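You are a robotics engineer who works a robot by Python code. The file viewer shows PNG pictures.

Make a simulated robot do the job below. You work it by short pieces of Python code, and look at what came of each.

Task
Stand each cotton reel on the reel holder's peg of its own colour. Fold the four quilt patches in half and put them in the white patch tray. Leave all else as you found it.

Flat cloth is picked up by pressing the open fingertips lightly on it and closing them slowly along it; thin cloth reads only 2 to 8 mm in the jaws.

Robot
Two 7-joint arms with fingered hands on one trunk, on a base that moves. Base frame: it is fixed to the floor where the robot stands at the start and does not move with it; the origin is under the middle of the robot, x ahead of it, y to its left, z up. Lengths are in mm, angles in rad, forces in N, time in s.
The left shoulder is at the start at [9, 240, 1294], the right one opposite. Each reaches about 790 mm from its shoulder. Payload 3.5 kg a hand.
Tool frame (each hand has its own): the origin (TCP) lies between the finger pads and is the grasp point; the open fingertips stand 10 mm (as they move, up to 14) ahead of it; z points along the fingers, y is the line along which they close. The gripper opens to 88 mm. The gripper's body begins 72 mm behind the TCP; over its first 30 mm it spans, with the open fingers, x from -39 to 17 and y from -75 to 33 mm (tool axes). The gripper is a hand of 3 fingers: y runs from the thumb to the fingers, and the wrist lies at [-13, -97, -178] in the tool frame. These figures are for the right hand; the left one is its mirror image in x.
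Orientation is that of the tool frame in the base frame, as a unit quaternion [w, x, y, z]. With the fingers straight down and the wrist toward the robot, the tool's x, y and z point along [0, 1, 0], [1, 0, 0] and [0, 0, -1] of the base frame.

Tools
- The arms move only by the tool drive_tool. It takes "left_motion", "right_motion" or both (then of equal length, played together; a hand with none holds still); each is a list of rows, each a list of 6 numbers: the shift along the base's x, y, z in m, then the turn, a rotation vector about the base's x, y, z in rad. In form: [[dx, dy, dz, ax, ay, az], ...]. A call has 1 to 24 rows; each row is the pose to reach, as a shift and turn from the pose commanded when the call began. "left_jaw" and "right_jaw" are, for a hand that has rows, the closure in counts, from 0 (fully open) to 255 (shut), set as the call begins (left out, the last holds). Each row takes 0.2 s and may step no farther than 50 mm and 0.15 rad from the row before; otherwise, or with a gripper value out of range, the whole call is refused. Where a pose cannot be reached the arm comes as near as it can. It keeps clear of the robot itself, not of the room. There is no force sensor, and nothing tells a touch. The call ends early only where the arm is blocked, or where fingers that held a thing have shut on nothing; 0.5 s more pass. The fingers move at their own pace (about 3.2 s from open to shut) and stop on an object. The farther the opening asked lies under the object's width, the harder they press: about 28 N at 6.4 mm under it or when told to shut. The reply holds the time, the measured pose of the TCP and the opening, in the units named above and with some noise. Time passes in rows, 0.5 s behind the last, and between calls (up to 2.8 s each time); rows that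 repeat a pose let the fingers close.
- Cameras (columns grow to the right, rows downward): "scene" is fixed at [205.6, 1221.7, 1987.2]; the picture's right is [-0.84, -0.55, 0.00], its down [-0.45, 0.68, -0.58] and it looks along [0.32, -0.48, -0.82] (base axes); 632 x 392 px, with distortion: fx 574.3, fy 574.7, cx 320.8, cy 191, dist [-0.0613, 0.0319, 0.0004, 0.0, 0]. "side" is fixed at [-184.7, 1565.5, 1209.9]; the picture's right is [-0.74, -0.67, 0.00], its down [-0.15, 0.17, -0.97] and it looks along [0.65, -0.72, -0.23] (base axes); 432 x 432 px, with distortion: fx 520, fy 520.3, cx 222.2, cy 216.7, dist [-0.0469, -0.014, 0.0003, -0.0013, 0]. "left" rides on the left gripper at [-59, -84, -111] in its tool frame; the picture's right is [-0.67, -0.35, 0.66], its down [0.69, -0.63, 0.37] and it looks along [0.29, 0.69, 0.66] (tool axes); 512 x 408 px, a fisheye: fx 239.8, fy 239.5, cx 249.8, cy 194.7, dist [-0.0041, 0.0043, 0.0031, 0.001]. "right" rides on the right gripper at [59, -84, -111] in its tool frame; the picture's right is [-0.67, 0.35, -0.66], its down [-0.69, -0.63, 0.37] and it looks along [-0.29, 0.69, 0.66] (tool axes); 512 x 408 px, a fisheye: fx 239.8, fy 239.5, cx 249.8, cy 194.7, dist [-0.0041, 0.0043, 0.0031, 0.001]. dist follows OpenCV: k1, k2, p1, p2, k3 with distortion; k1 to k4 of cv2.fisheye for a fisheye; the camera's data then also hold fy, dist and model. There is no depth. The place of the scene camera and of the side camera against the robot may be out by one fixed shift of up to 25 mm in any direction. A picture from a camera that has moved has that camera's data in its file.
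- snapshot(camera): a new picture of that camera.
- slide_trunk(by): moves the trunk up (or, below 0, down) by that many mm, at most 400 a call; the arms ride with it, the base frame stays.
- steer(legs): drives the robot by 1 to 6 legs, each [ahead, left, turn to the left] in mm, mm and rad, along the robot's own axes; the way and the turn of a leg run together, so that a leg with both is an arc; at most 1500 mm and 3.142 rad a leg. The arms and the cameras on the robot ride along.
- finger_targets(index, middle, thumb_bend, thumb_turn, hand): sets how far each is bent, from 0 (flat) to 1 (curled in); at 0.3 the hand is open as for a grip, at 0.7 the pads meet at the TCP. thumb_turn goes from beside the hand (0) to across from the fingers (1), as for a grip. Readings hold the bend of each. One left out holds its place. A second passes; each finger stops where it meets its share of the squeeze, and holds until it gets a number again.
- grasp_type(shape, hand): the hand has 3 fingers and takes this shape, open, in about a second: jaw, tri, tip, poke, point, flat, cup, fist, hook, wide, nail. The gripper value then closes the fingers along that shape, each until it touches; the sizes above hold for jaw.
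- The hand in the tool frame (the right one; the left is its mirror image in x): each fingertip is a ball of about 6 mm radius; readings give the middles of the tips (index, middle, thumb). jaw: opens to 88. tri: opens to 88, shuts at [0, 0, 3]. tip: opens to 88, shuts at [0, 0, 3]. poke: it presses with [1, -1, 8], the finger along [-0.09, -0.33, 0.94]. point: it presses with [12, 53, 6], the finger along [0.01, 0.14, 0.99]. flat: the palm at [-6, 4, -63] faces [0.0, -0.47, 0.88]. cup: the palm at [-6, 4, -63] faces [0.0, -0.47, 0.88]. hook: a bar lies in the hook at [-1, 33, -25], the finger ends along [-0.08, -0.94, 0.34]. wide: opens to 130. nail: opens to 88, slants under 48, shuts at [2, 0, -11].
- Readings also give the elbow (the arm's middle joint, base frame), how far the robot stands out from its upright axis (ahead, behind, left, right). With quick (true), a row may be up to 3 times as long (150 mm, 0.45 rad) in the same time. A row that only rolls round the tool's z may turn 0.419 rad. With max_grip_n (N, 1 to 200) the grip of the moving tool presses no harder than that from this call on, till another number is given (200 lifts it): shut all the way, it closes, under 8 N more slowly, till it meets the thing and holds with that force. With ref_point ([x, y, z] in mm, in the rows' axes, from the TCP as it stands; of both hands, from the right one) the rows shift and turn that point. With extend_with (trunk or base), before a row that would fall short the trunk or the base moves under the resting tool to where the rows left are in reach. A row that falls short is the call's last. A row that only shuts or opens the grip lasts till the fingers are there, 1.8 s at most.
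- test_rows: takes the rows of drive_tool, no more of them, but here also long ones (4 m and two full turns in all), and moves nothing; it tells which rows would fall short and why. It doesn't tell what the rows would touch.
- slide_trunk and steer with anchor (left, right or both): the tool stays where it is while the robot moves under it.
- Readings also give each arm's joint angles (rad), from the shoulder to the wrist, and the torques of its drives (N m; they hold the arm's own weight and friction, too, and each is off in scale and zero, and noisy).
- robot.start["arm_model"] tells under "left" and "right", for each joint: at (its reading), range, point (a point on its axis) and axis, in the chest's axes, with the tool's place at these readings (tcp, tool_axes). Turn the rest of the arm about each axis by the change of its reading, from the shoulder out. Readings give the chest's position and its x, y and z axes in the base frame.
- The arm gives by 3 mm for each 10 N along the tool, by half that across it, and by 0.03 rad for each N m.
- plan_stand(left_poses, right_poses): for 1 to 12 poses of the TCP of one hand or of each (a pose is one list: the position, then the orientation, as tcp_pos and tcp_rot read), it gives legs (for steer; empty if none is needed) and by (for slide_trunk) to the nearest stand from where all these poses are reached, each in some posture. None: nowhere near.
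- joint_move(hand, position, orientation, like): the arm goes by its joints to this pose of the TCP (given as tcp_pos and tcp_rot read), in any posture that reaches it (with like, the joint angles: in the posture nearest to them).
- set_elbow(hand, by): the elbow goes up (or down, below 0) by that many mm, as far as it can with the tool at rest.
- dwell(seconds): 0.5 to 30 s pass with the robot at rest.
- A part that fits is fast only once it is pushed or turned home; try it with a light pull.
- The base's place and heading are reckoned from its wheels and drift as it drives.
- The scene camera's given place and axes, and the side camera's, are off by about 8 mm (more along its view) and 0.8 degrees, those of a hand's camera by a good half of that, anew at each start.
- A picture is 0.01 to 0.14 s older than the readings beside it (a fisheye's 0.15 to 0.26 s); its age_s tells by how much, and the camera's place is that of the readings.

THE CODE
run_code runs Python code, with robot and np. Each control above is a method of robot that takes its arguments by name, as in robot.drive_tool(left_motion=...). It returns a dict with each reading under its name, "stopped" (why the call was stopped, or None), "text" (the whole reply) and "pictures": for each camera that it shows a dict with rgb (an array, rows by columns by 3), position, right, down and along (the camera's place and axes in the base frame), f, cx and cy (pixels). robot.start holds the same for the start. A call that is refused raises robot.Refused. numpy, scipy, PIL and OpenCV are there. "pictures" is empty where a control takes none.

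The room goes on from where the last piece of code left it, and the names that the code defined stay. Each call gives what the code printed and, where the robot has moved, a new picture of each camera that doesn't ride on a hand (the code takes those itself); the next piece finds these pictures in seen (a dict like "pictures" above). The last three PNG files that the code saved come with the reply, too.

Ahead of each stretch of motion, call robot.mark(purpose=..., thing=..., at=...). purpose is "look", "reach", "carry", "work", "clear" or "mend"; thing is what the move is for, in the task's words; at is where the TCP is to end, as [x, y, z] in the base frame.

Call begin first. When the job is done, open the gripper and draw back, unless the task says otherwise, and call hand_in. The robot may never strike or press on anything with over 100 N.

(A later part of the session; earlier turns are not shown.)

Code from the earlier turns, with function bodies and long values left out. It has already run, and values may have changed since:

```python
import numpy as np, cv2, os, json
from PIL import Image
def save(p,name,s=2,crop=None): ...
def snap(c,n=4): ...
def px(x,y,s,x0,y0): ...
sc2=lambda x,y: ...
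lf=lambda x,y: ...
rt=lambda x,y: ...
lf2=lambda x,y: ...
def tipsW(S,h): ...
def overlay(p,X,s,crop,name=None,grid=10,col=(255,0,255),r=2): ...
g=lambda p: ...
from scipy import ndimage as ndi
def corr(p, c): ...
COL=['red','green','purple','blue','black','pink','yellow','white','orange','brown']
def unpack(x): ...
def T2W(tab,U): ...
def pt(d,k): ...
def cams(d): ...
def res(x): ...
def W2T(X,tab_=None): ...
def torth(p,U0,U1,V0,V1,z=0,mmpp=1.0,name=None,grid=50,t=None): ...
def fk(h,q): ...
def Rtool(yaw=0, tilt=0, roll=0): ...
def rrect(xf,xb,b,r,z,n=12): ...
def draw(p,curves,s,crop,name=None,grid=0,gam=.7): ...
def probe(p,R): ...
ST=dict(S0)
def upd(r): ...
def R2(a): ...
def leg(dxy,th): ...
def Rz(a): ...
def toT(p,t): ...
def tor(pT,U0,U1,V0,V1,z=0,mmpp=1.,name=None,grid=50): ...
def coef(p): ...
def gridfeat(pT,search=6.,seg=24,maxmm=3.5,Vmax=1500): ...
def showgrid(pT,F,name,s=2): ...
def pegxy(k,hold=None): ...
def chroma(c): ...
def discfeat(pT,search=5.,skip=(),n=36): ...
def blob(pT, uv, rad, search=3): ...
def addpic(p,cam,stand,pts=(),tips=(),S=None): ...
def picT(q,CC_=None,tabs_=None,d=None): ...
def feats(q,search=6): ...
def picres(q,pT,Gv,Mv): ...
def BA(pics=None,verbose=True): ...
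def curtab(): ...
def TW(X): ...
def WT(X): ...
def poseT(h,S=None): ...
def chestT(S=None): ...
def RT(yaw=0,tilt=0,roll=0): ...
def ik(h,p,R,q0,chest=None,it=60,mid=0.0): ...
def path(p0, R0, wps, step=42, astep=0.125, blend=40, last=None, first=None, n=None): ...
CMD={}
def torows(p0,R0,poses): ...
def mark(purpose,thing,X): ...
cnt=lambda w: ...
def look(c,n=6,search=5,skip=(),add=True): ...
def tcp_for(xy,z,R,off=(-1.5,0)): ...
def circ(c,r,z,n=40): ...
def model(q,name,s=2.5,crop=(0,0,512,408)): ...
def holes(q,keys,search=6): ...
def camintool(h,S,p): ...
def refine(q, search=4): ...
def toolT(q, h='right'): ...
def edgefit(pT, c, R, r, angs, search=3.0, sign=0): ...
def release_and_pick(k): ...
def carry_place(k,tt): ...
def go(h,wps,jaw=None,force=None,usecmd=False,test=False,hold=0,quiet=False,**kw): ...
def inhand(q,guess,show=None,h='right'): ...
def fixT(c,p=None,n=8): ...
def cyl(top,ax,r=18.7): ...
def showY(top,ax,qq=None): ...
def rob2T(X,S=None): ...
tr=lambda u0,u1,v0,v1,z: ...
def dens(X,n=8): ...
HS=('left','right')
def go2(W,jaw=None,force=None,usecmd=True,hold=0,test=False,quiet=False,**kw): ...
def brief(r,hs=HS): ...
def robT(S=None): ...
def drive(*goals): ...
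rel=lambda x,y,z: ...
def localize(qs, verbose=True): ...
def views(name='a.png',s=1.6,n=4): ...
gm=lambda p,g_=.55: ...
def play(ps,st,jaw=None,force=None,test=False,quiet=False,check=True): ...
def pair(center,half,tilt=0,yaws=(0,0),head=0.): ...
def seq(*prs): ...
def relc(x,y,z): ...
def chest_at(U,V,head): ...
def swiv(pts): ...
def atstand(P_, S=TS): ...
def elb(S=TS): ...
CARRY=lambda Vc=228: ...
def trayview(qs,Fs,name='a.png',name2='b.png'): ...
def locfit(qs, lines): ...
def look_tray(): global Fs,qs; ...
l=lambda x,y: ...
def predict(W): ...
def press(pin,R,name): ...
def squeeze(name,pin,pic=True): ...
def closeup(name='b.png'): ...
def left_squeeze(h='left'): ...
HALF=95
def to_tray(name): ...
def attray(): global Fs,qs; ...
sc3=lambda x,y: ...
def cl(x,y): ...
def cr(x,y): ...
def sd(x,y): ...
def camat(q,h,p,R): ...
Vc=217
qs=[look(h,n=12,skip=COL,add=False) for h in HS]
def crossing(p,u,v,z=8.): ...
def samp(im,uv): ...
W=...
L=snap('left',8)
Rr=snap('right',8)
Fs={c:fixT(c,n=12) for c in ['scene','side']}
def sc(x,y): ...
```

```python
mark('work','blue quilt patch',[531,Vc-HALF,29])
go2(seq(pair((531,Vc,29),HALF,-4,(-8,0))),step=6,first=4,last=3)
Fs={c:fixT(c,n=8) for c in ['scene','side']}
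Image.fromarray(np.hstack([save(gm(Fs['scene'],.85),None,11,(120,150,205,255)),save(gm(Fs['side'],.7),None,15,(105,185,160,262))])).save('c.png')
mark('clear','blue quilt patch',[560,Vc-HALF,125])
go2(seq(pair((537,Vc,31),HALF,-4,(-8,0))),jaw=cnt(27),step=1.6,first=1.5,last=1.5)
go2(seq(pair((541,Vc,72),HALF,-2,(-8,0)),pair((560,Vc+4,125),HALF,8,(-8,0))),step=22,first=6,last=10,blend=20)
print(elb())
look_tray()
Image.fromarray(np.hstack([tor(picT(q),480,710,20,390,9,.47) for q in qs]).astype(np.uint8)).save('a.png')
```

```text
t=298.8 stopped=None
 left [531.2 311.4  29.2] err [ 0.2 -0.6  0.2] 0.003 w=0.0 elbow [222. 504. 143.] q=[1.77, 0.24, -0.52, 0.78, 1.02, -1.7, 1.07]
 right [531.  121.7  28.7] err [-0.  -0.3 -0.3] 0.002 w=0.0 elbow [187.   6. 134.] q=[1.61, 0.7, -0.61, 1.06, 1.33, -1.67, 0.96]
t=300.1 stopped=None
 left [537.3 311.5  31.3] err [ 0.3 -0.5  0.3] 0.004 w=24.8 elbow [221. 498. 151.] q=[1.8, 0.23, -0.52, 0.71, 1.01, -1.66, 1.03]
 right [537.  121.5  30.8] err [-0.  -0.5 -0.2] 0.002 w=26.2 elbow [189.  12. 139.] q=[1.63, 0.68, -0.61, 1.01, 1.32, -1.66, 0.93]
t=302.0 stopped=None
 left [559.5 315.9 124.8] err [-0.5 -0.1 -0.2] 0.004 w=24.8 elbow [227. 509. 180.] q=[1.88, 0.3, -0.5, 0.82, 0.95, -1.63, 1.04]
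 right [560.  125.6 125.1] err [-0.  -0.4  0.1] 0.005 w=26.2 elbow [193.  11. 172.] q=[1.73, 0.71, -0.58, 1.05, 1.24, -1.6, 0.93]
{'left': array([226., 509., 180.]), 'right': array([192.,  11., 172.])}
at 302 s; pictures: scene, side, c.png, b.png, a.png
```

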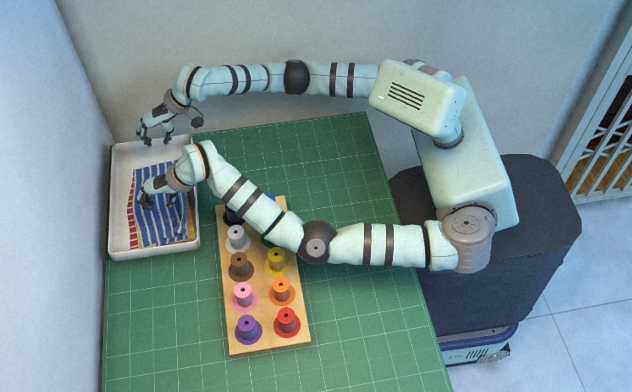

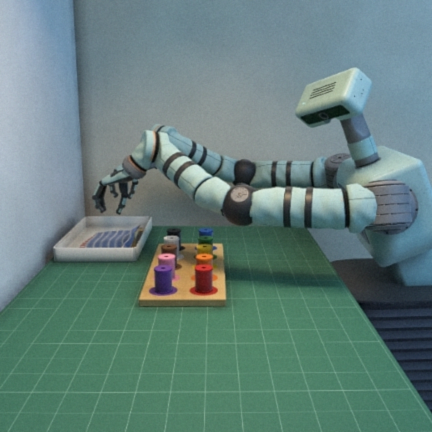

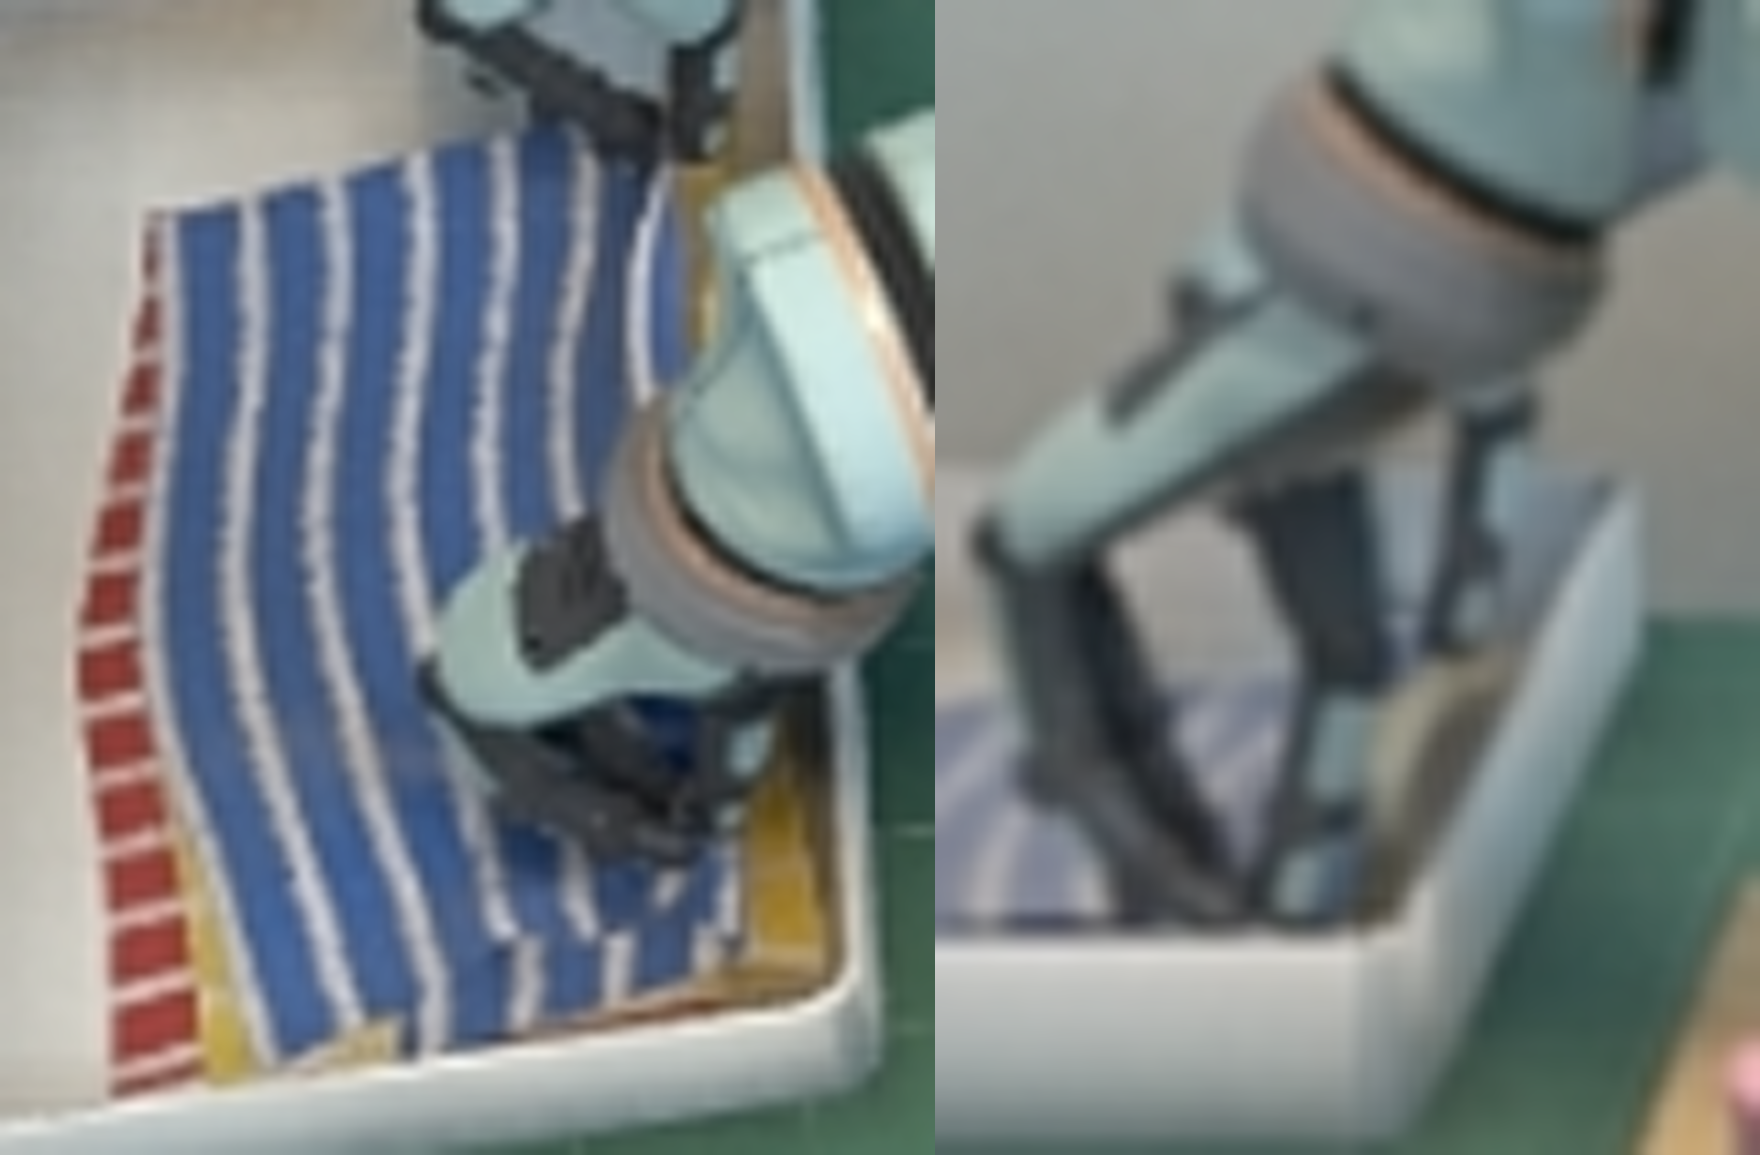

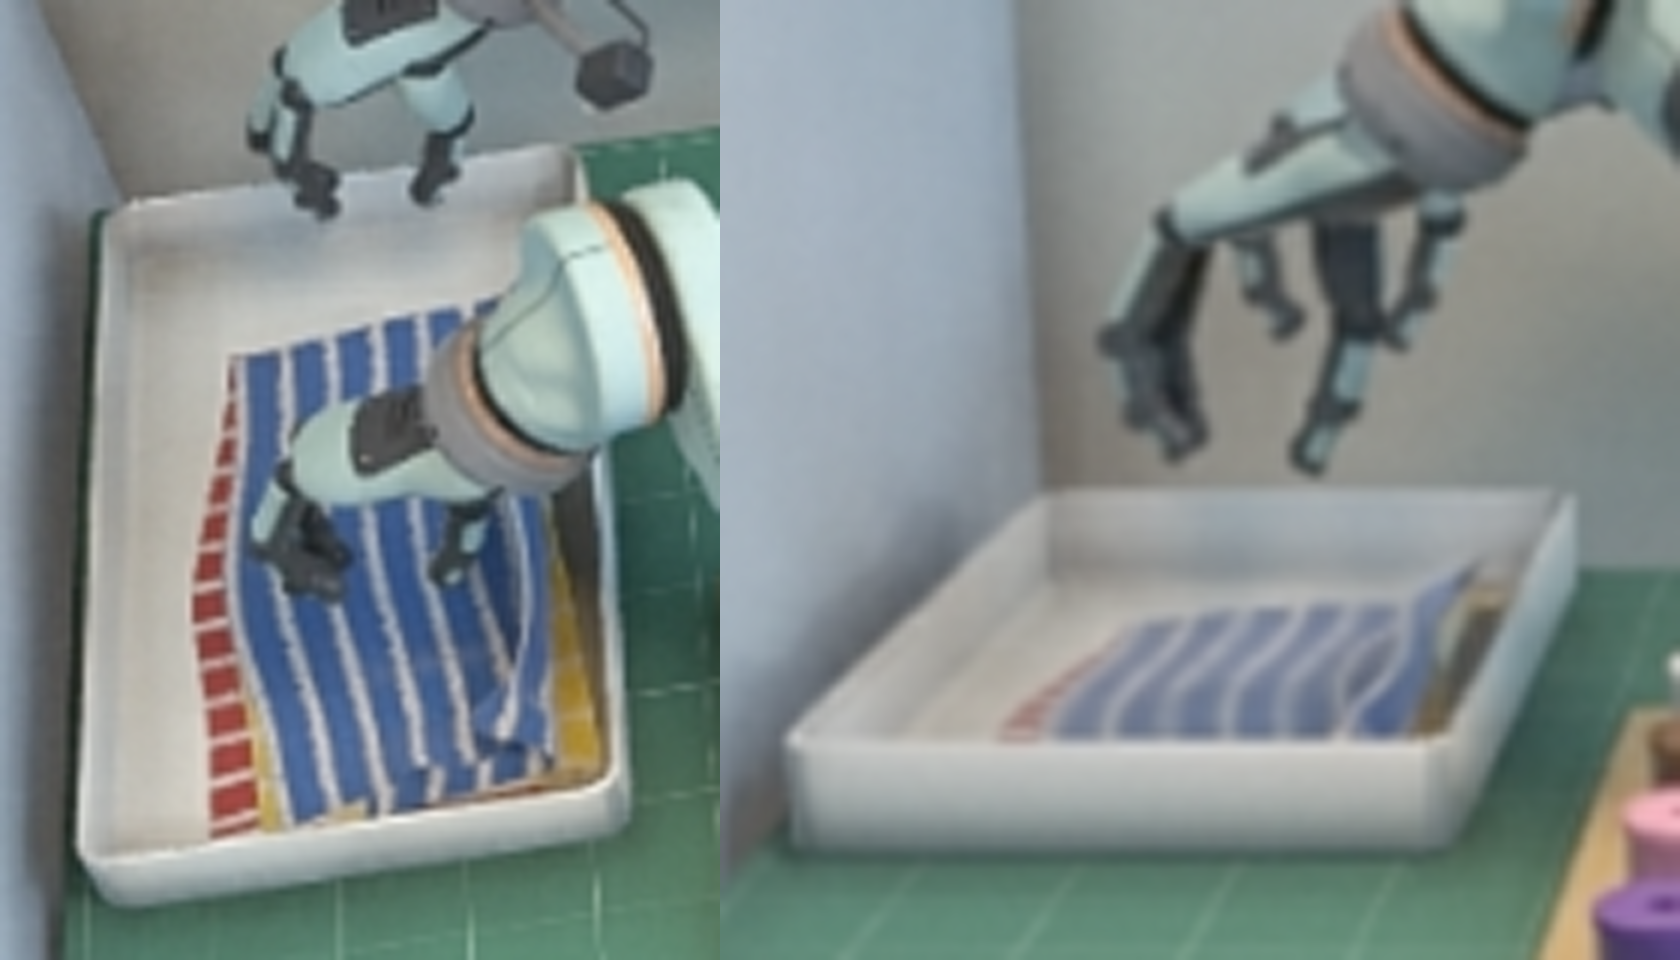

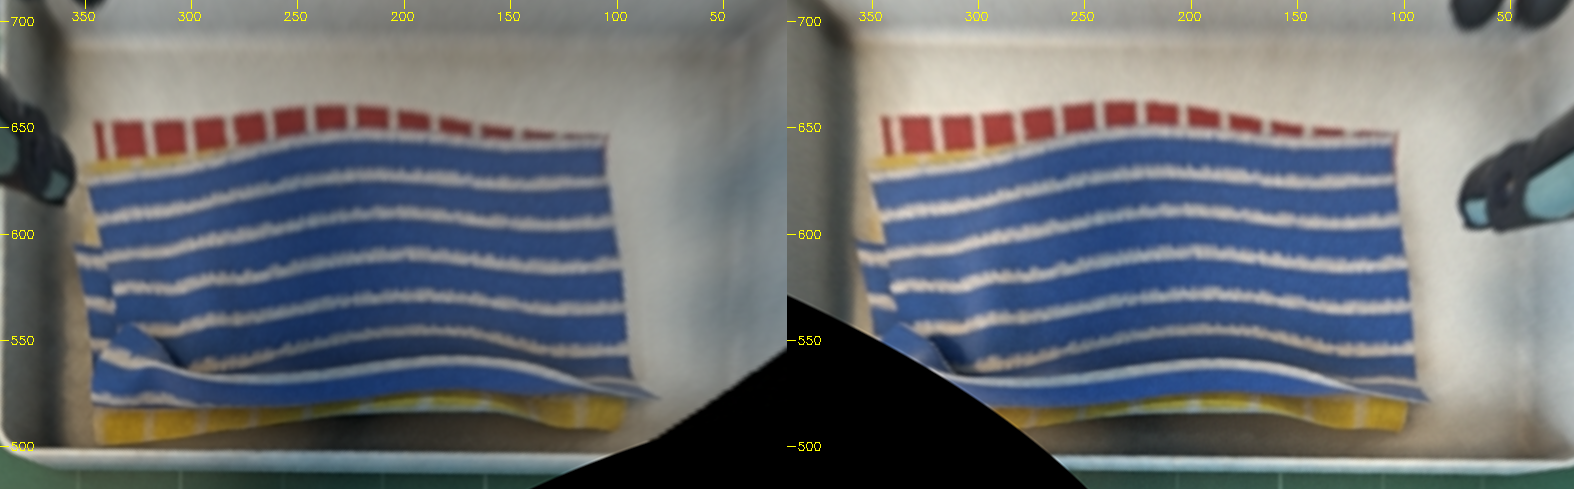

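```python
mark('reach','pink quilt patch',[466,1120,8])
drive((-284,1180,-0.8))
qs=[look(h,skip=COL,add=False) for h in HS]
localize(qs)
for h in HS: CMD[h]=poseT(h); print(h,CMD[h][0].round(1),WT(ST[h+'_elbow']).round(0))
Image.fromarray(np.hstack([save(q['p'],None,1.5) for q in qs])).save('a.png')
Image.fromarray(np.hstack([tor(picT(q),310,630,1050,1410,1,.45) for q in qs]).astype(np.uint8)).save('c.png')
```

```text
robot at [-280.  1181.6] -2.31
t=306.8 stopped=None
 left [ 509.9 1157.   125.2] w=24.8 elbow [ 175. 1348.  181.] q=[1.88, 0.3, -0.5, 0.82, 0.95, -1.63, 1.04]
 right [511.5 966.6 125.4] w=26.2 elbow [146. 849. 173.] q=[1.73, 0.71, -0.57, 1.05, 1.24, -1.6, 0.93]
robot at [-285.4 1174.8] -0.8 drift [-19.8 -16.4   0.  -26.4]
  left 81 0 mad 0.43 seen-told [-0.1  0.1  0. ]
  right 104 0 mad 0.36 seen-told [-0.1  0.2 -0.6]
left [ 504.9 1171.   125.2] [ 165. 1353.  181.]
right [511.4 980.7 125.4] [149. 853. 173.]
at 307 s; pictures: scene, side, a.png, c.png
```

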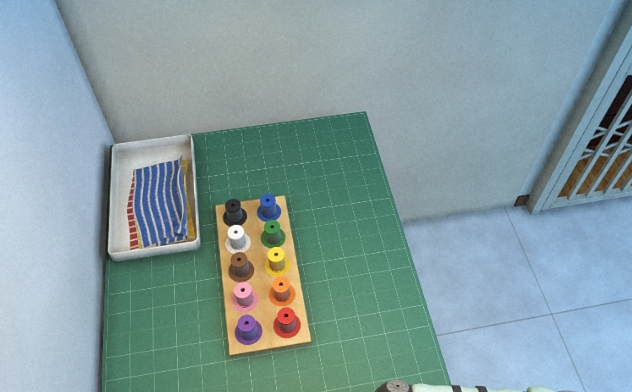

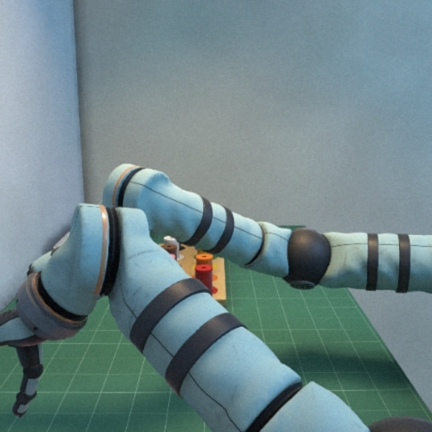

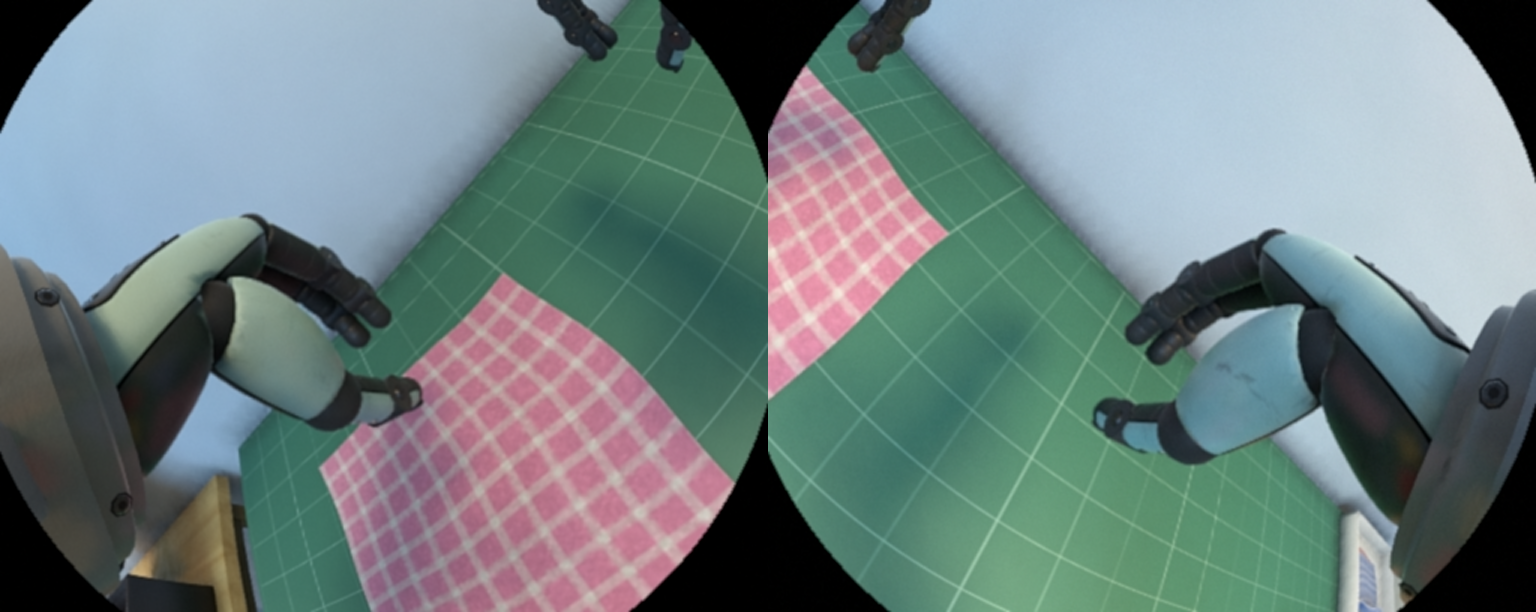

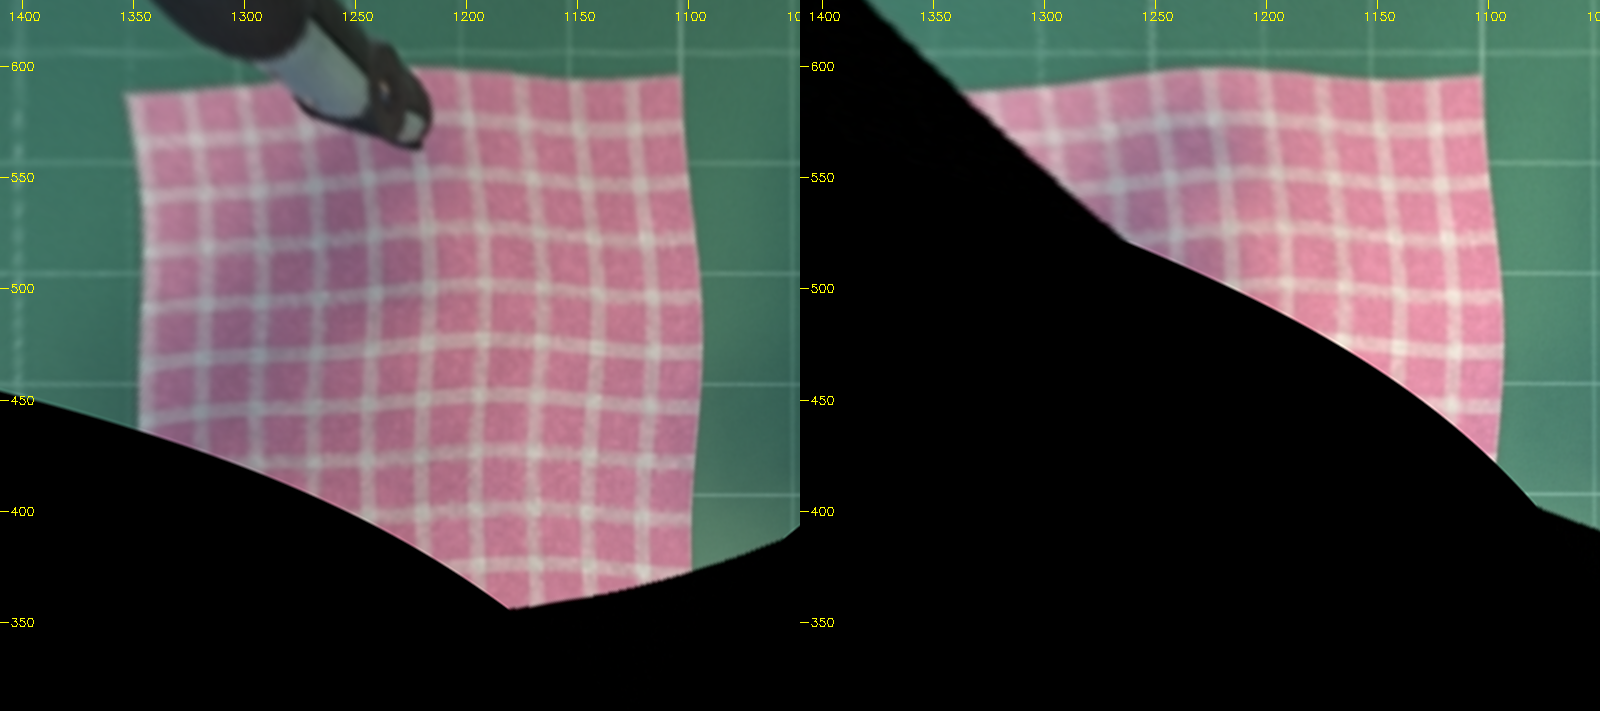

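```python
yaw=1.5
pin={'left':np.array([460.,1319,7.2]),'right':np.array([465.,1121,7.6])}
W={h:[(pin[h]+[8,-20,70],RT(yaw,2)),(pin[h]+[0,0,35],RT(yaw,.9)),(pin[h],RT(yaw,.9))] for h in HS}
predict(W); go2(W,test=True);
```

```text
left elbow [ 142. 1472.   64.] err 0.0 margin 0.96
right elbow [158. 919. 115.] err 0.0 margin 0.85
8 every row is in reach
left fingertips at the last pose, as now bent (base frame): [[259.0, 1434.0, 784.0], [251.0, 1445.0, 784.0], [225.0, 1413.0, 785.0]]
right fingertips at the last pose, as now bent (base frame): [[378.0, 1287.0, 784.0], [386.0, 1277.0, 785.0], [350.0, 1259.0, 786.0]]
at 307 s; pictures: scene, side
```

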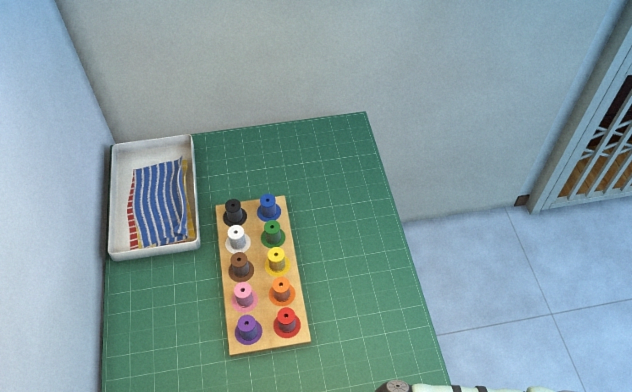

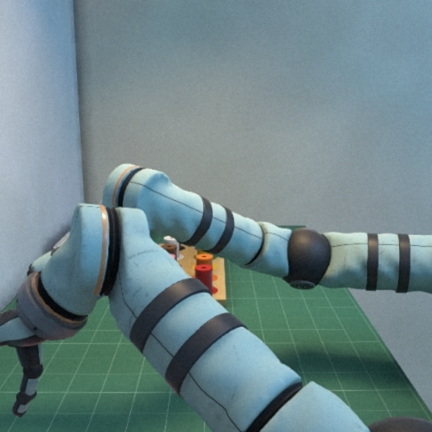

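```python
for du,dv in [(20,0),(30,0),(40,0),(30,-20),(0,0)]:
    W2={h:[(p+[du,dv,0],R) for p,R in W[h]] for h in HS}; print(du,dv); predict(W2)
    print(robot.test_rows(**{h+'_motion':torows(*poseT(h),[W2[h][-1]]) for h in HS})['text'].split('\n')[0])
pl=picT(qs[0]); save(gm(pl,.6),'a.png',6,(60,290,200,408),grid=20);
```

```text
20 0
left elbow [ 149. 1463.   77.] err 0.0 margin 0.95
right elbow [161. 936. 126.] err 0.0 margin 0.81
every row is in reach
30 0
left elbow [ 153. 1457.   85.] err 0.0 margin 0.94
right elbow [162. 946. 133.] err 0.0 margin 0.78
every row is in reach
40 0
left elbow [ 157. 1451.   92.] err 0.0 margin 0.93
right elbow [163. 958. 141.] err 0.0 margin 0.72
every row is in reach
30 -20
left elbow [ 156. 1445.   87.] err 0.0 margin 0.91
right elbow [161. 929. 128.] err 0.0 margin 0.83
every row is in reach
0 0
left elbow [ 142. 1472.   64.] err 0.0 margin 0.96
right elbow [158. 919. 115.] err 0.0 margin 0.85
every row is in reach
at 307 s; pictures: scene, side, a.png
```

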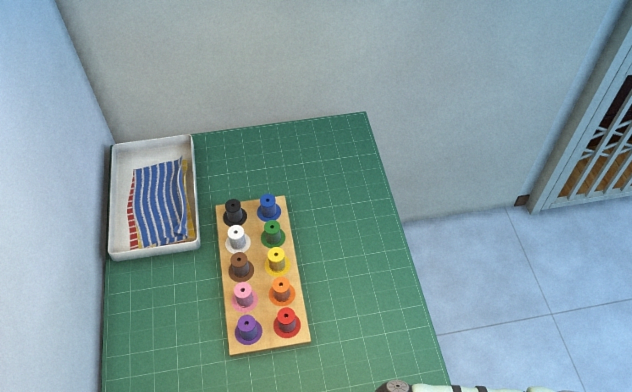

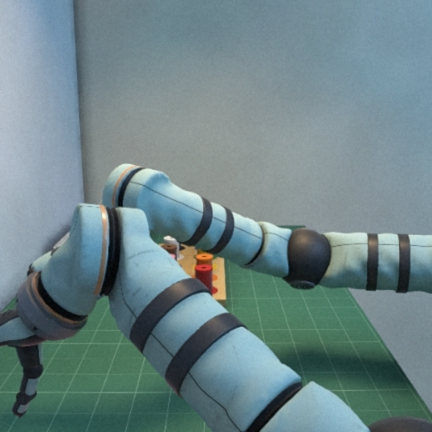

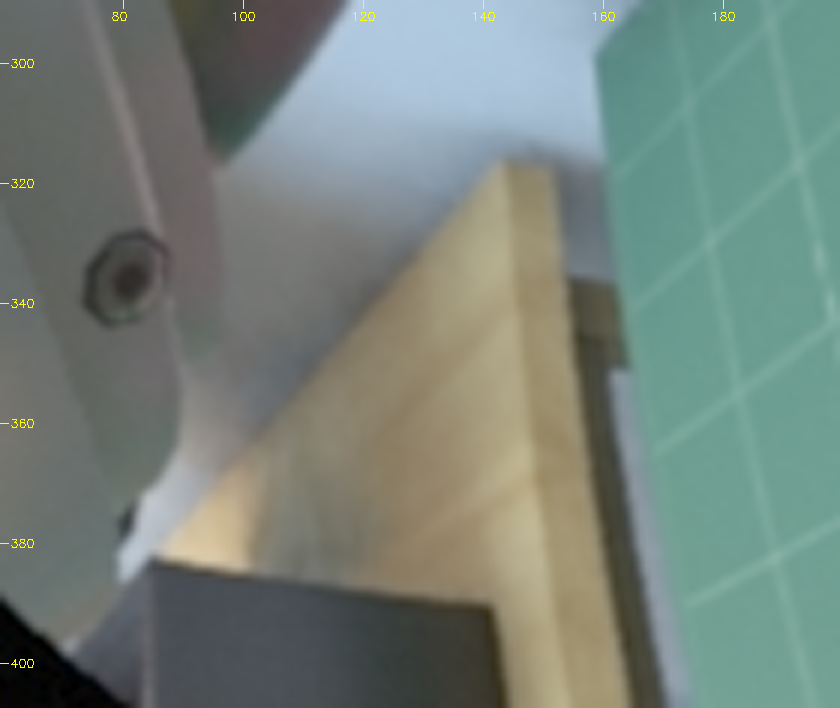

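```python
mark('reach','pink quilt patch',pin['right'])
c_=robT(); drive((c_[0]-36,c_[1]+3,np.degrees(c_[2])))
qs=[look(h,skip=COL,add=False) for h in HS]
localize(qs)
for h in HS: CMD[h]=poseT(h)
W={h:[(pin[h]+[3,-20,72],RT(yaw,2)),(pin[h]+[0,0,36],RT(yaw,.9))] for h in HS}
predict({h:W[h]+[(pin[h],RT(yaw,.9))] for h in HS})
go2(W,jaw=cnt(72),step=28,first=10,last=8)
qs=[look(h,skip=COL,add=False) for h in HS]
localize(qs)
for h in HS: CMD[h]=poseT(h); print(h,CMD[h][0].round(1),ST[h+'_fingertips'],WT(tipsW(ST,h)).round(1).tolist())
Image.fromarray(np.hstack([save(q['p'],None,1.5) for q in qs])).save('a.png')
Image.fromarray(np.hstack([tor(picT(q),310,630,1050,1410,1,.45) for q in qs]).astype(np.uint8)).save('c.png')
```

```text
robot at [-322.2 1177.9] -1.32
t=308.3 stopped=None
 left [ 469.4 1173.7  124.6] w=24.8 elbow [ 129. 1355.  181.] q=[1.88, 0.3, -0.5, 0.81, 0.95, -1.63, 1.04]
 right [475.9 983.2 124.6] w=26.2 elbow [113. 856. 172.] q=[1.73, 0.71, -0.58, 1.05, 1.24, -1.6, 0.93]
robot at [-325.1 1178.3] -1.28 drift [ 2.   0.9  0.  -0.6]
  left 90 0 mad 0.41 seen-told [ 0.4 -0.1  3.5]
  right 115 0 mad 0.46 seen-told [0.2 0.1 2.9]
left elbow [ 118. 1453.   92.] err 0.0 margin 0.93
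right elbow [124. 957. 139.] err 0.0 margin 0.75
t=311.2 stopped=None
 left [ 460.3 1319.2   44.1] err [0.3 0.2 0.9] 0.004 w=72.8 elbow [ 119. 1450.  111.] q=[1.58, 0.52, -0.38, 1.08, 1.03, -1.77, 1.06]
 right [ 464.8 1120.7   43.8] err [-0.2 -0.3  0.2] 0.005 w=72.8 elbow [121. 958. 157.] q=[1.79, 0.38, -0.69, 0.81, 1.1, -1.56, 1.07]
robot at [-322.6 1179.5] -1.33 drift [ 1.5 -0.7  0.   0.2]
  left 34 0 mad 0.33 seen-told [-0.1 -0.1  0.3]
  right 64 0 mad 0.32 seen-told [ 0.2  0.1 -0.2]
left [ 462.8 1319.7   44.1] [[-4.9, 42.3, 2.8], [9.1, 42.2, 2.8], [0.3, -43.4, 2.3]] [[505.2, 1315.9, 42.1], [504.8, 1329.8, 42.1], [419.4, 1319.0, 40.9]]
right [ 467.1 1121.3   43.8] [[4.3, 41.3, 3.4], [-9.4, 42.7, 3.9], [0.4, -42.6, 1.1]] [[508.4, 1126.7, 41.2], [510.1, 1113.0, 40.8], [424.6, 1120.5, 41.8]]
at 311 s; pictures: scene, side, a.png, c.png
```

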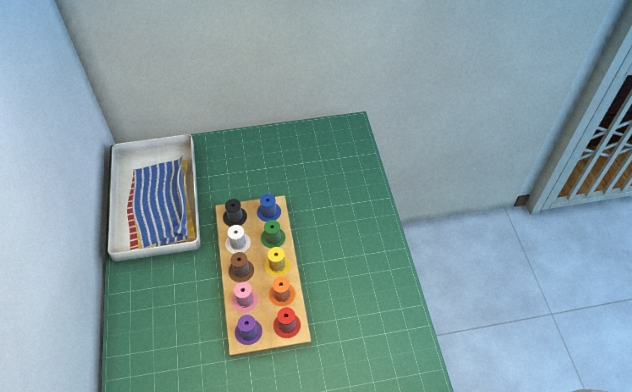

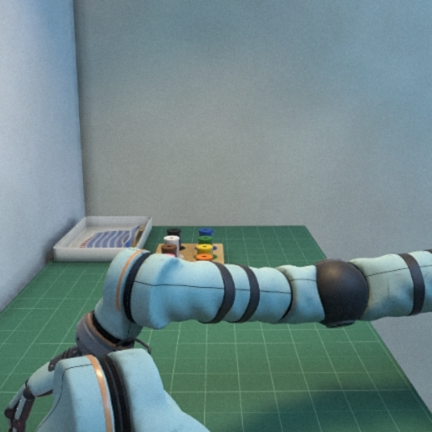

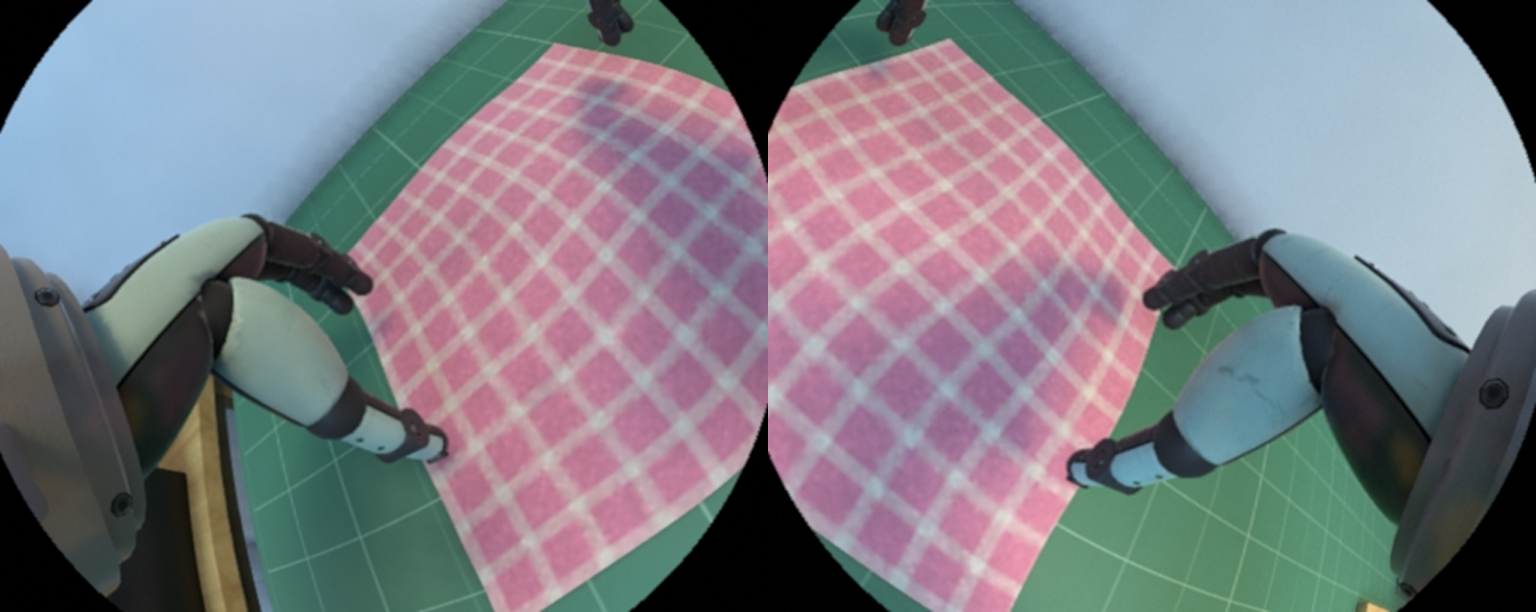

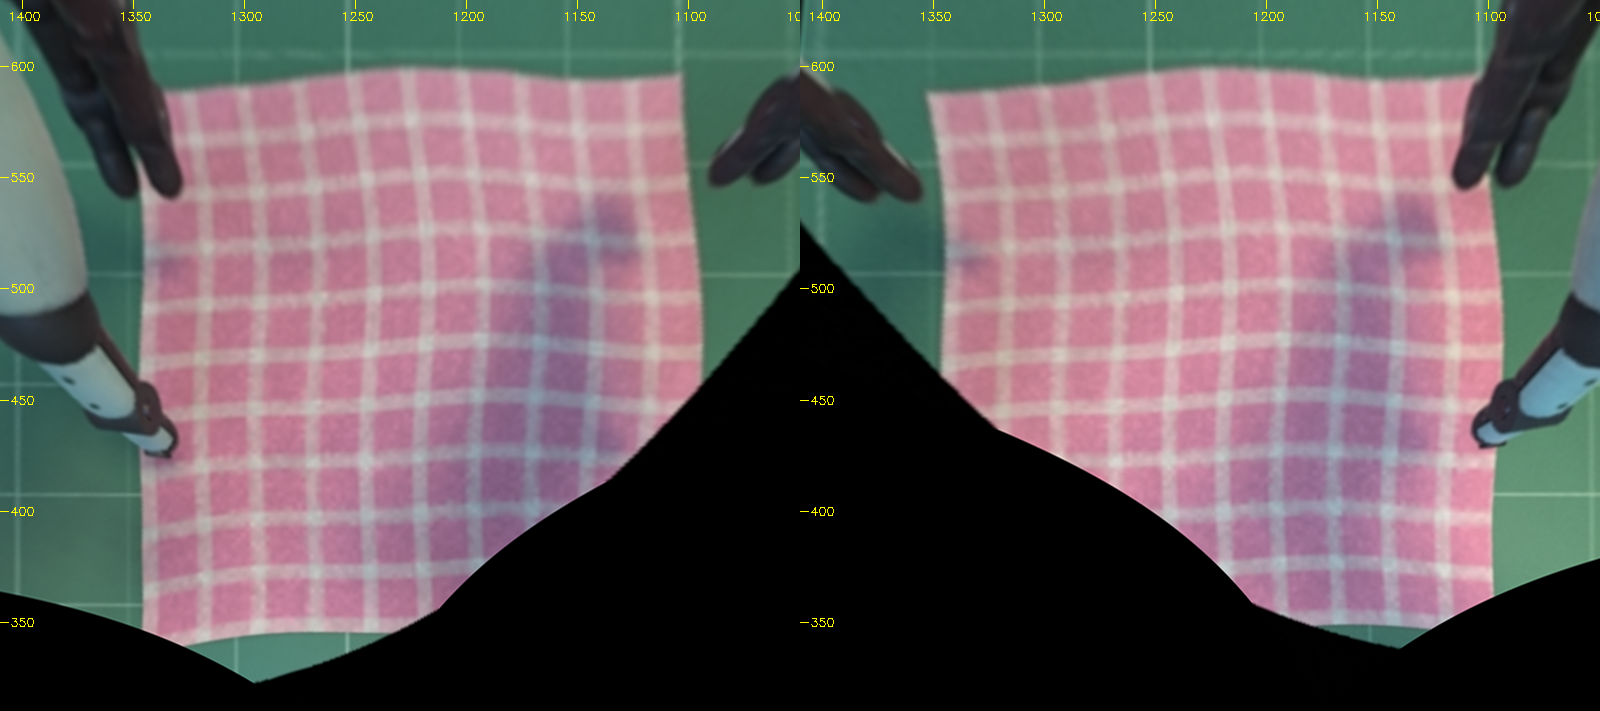

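```python
pin={'left':np.array([460.,1318.5,7.2]),'right':np.array([466.,1121.5,7.5])}
RR={'left':RT(yaw,1.0),'right':RT(yaw,1.0)}
mark('reach','pink quilt patch',pin['right'])
go2({h:[(pin[h],RR[h])] for h in HS},last=2.5,step=20,first=10)
for h in HS: print('  tips z',WT(tipsW(ST,h))[:,2].round(1),ST[h+'_fingertips'])
mark('work','pink quilt patch',pin['right'])
r=go2(None,jaw=255,force=7,hold=1)
for h in HS: print('  tips z',WT(tipsW(ST,h))[:,2].round(1),ST[h+'_fingertips'])
views('a.png',1.5,3);
```

```text
t=312.5 stopped=None
 left [ 459.5 1318.6   10. ] err [-0.5  0.1  2.8] 0.003 w=72.8 elbow [ 115. 1455.   91.] q=[1.51, 0.51, -0.4, 1.11, 0.98, -1.71, 1.06]
 right [ 465.4 1121.2    9.6] err [-0.6 -0.3  2.1] 0.005 w=72.8 elbow [121. 957. 139.] q=[1.74, 0.37, -0.7, 0.81, 1.06, -1.5, 1.07]
  tips z [8.  8.  6.8] [[-4.9, 42.3, 2.8], [9.1, 42.2, 2.8], [0.3, -43.4, 2.3]]
  tips z [6.7 6.2 7.9] [[4.3, 41.3, 3.4], [-9.4, 42.7, 3.9], [0.4, -42.6, 1.1]]
t=316.2 stopped=None
 left [ 458.6 1318.7    9.4] err [-1.4  0.2  2.2] 0.004 w=12.2 elbow [ 115. 1453.   91.] q=[1.51, 0.51, -0.4, 1.1, 0.98, -1.71, 1.06]
 right [ 464.5 1121.9    9.6] err [-1.5  0.4  2.1] 0.008 w=12.2 elbow [121. 958. 139.] q=[1.74, 0.37, -0.7, 0.81, 1.07, -1.5, 1.06]
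  tips z [7.4 6.5 8.6] [[-4.6, 1.9, 2.0], [8.6, 5.1, 2.9], [0.1, -16.5, 0.5]]
  tips z [8.2 7.5 7.8] [[4.5, -5.0, 1.3], [-9.1, 17.0, 2.2], [0.2, -15.6, 1.6]]
at 317 s; pictures: scene, side, a.png
```

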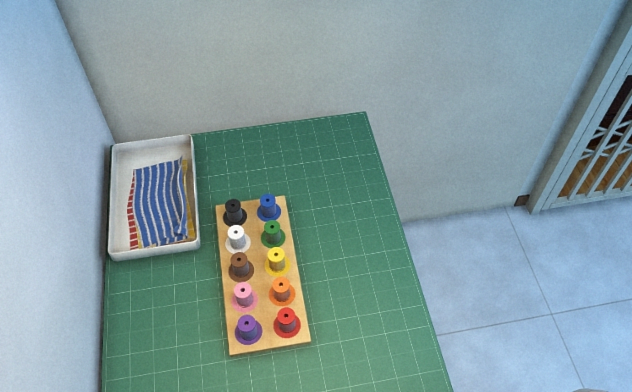

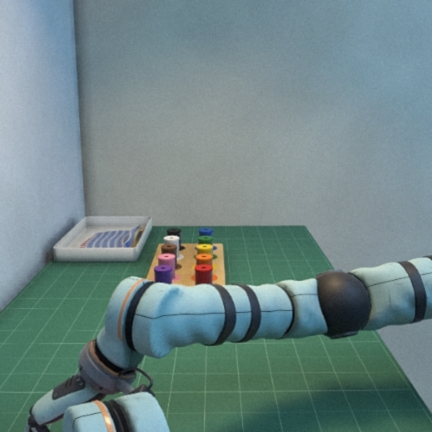

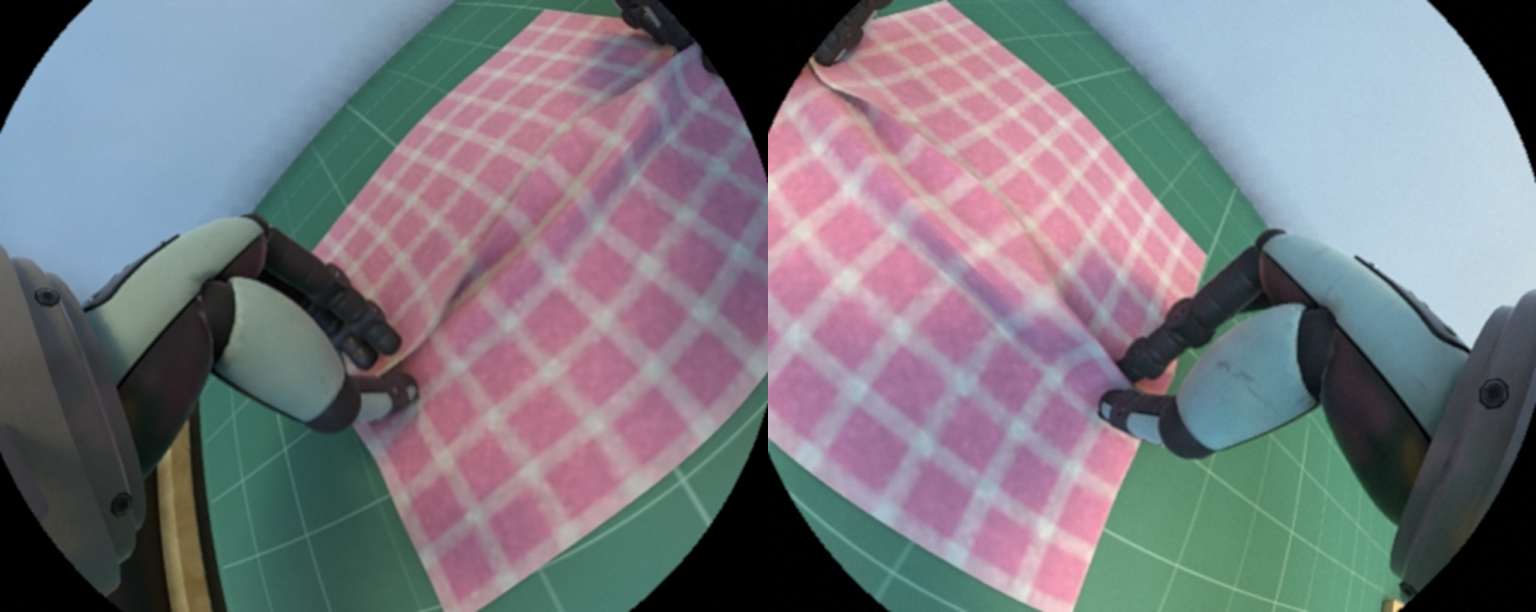

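```python
r=go2(None,hold=2)
for h in HS: print('  tips z',WT(tipsW(ST,h))[:,2].round(1),ST[h+'_fingertips'])
qs=views('c.png',1.5,5); L,Rr=qs[0]['p'],qs[1]['p']
Image.fromarray(np.hstack([save(gm(L,.9),None,6,(210,170,340,310)),save(gm(Rr,.9),None,6,(160,170,290,310))])).save('a.png')
Image.fromarray(np.hstack([save(gm(L,.9),None,8,(390,0,490,90)),save(gm(Rr,.9),None,8,(10,0,110,90))])).save('b.png')
```

```text
t=317.5 stopped=None
 left [ 459.4 1319.3   10.8] err [-0.6  0.8  3.6] 0.003 w=0.7 elbow [ 115. 1453.   91.] q=[1.51, 0.51, -0.4, 1.1, 0.98, -1.71, 1.06]
 right [ 464.4 1122.     9.9] err [-1.6  0.5  2.4] 0.008 w=8.8 elbow [121. 958. 139.] q=[1.74, 0.37, -0.7, 0.81, 1.07, -1.5, 1.06]
  tips z [9.1 7.5 7.4] [[-4.8, -1.9, 1.6], [8.9, 0.0, 3.3], [-0.6, -15.9, 3.1]]
  tips z [7.9 7.8 7.1] [[4.5, -3.6, 1.9], [-8.8, 13.9, 2.2], [-0.2, -14.1, 2.6]]
at 318 s; pictures: scene, side, c.png, a.png, b.png
```

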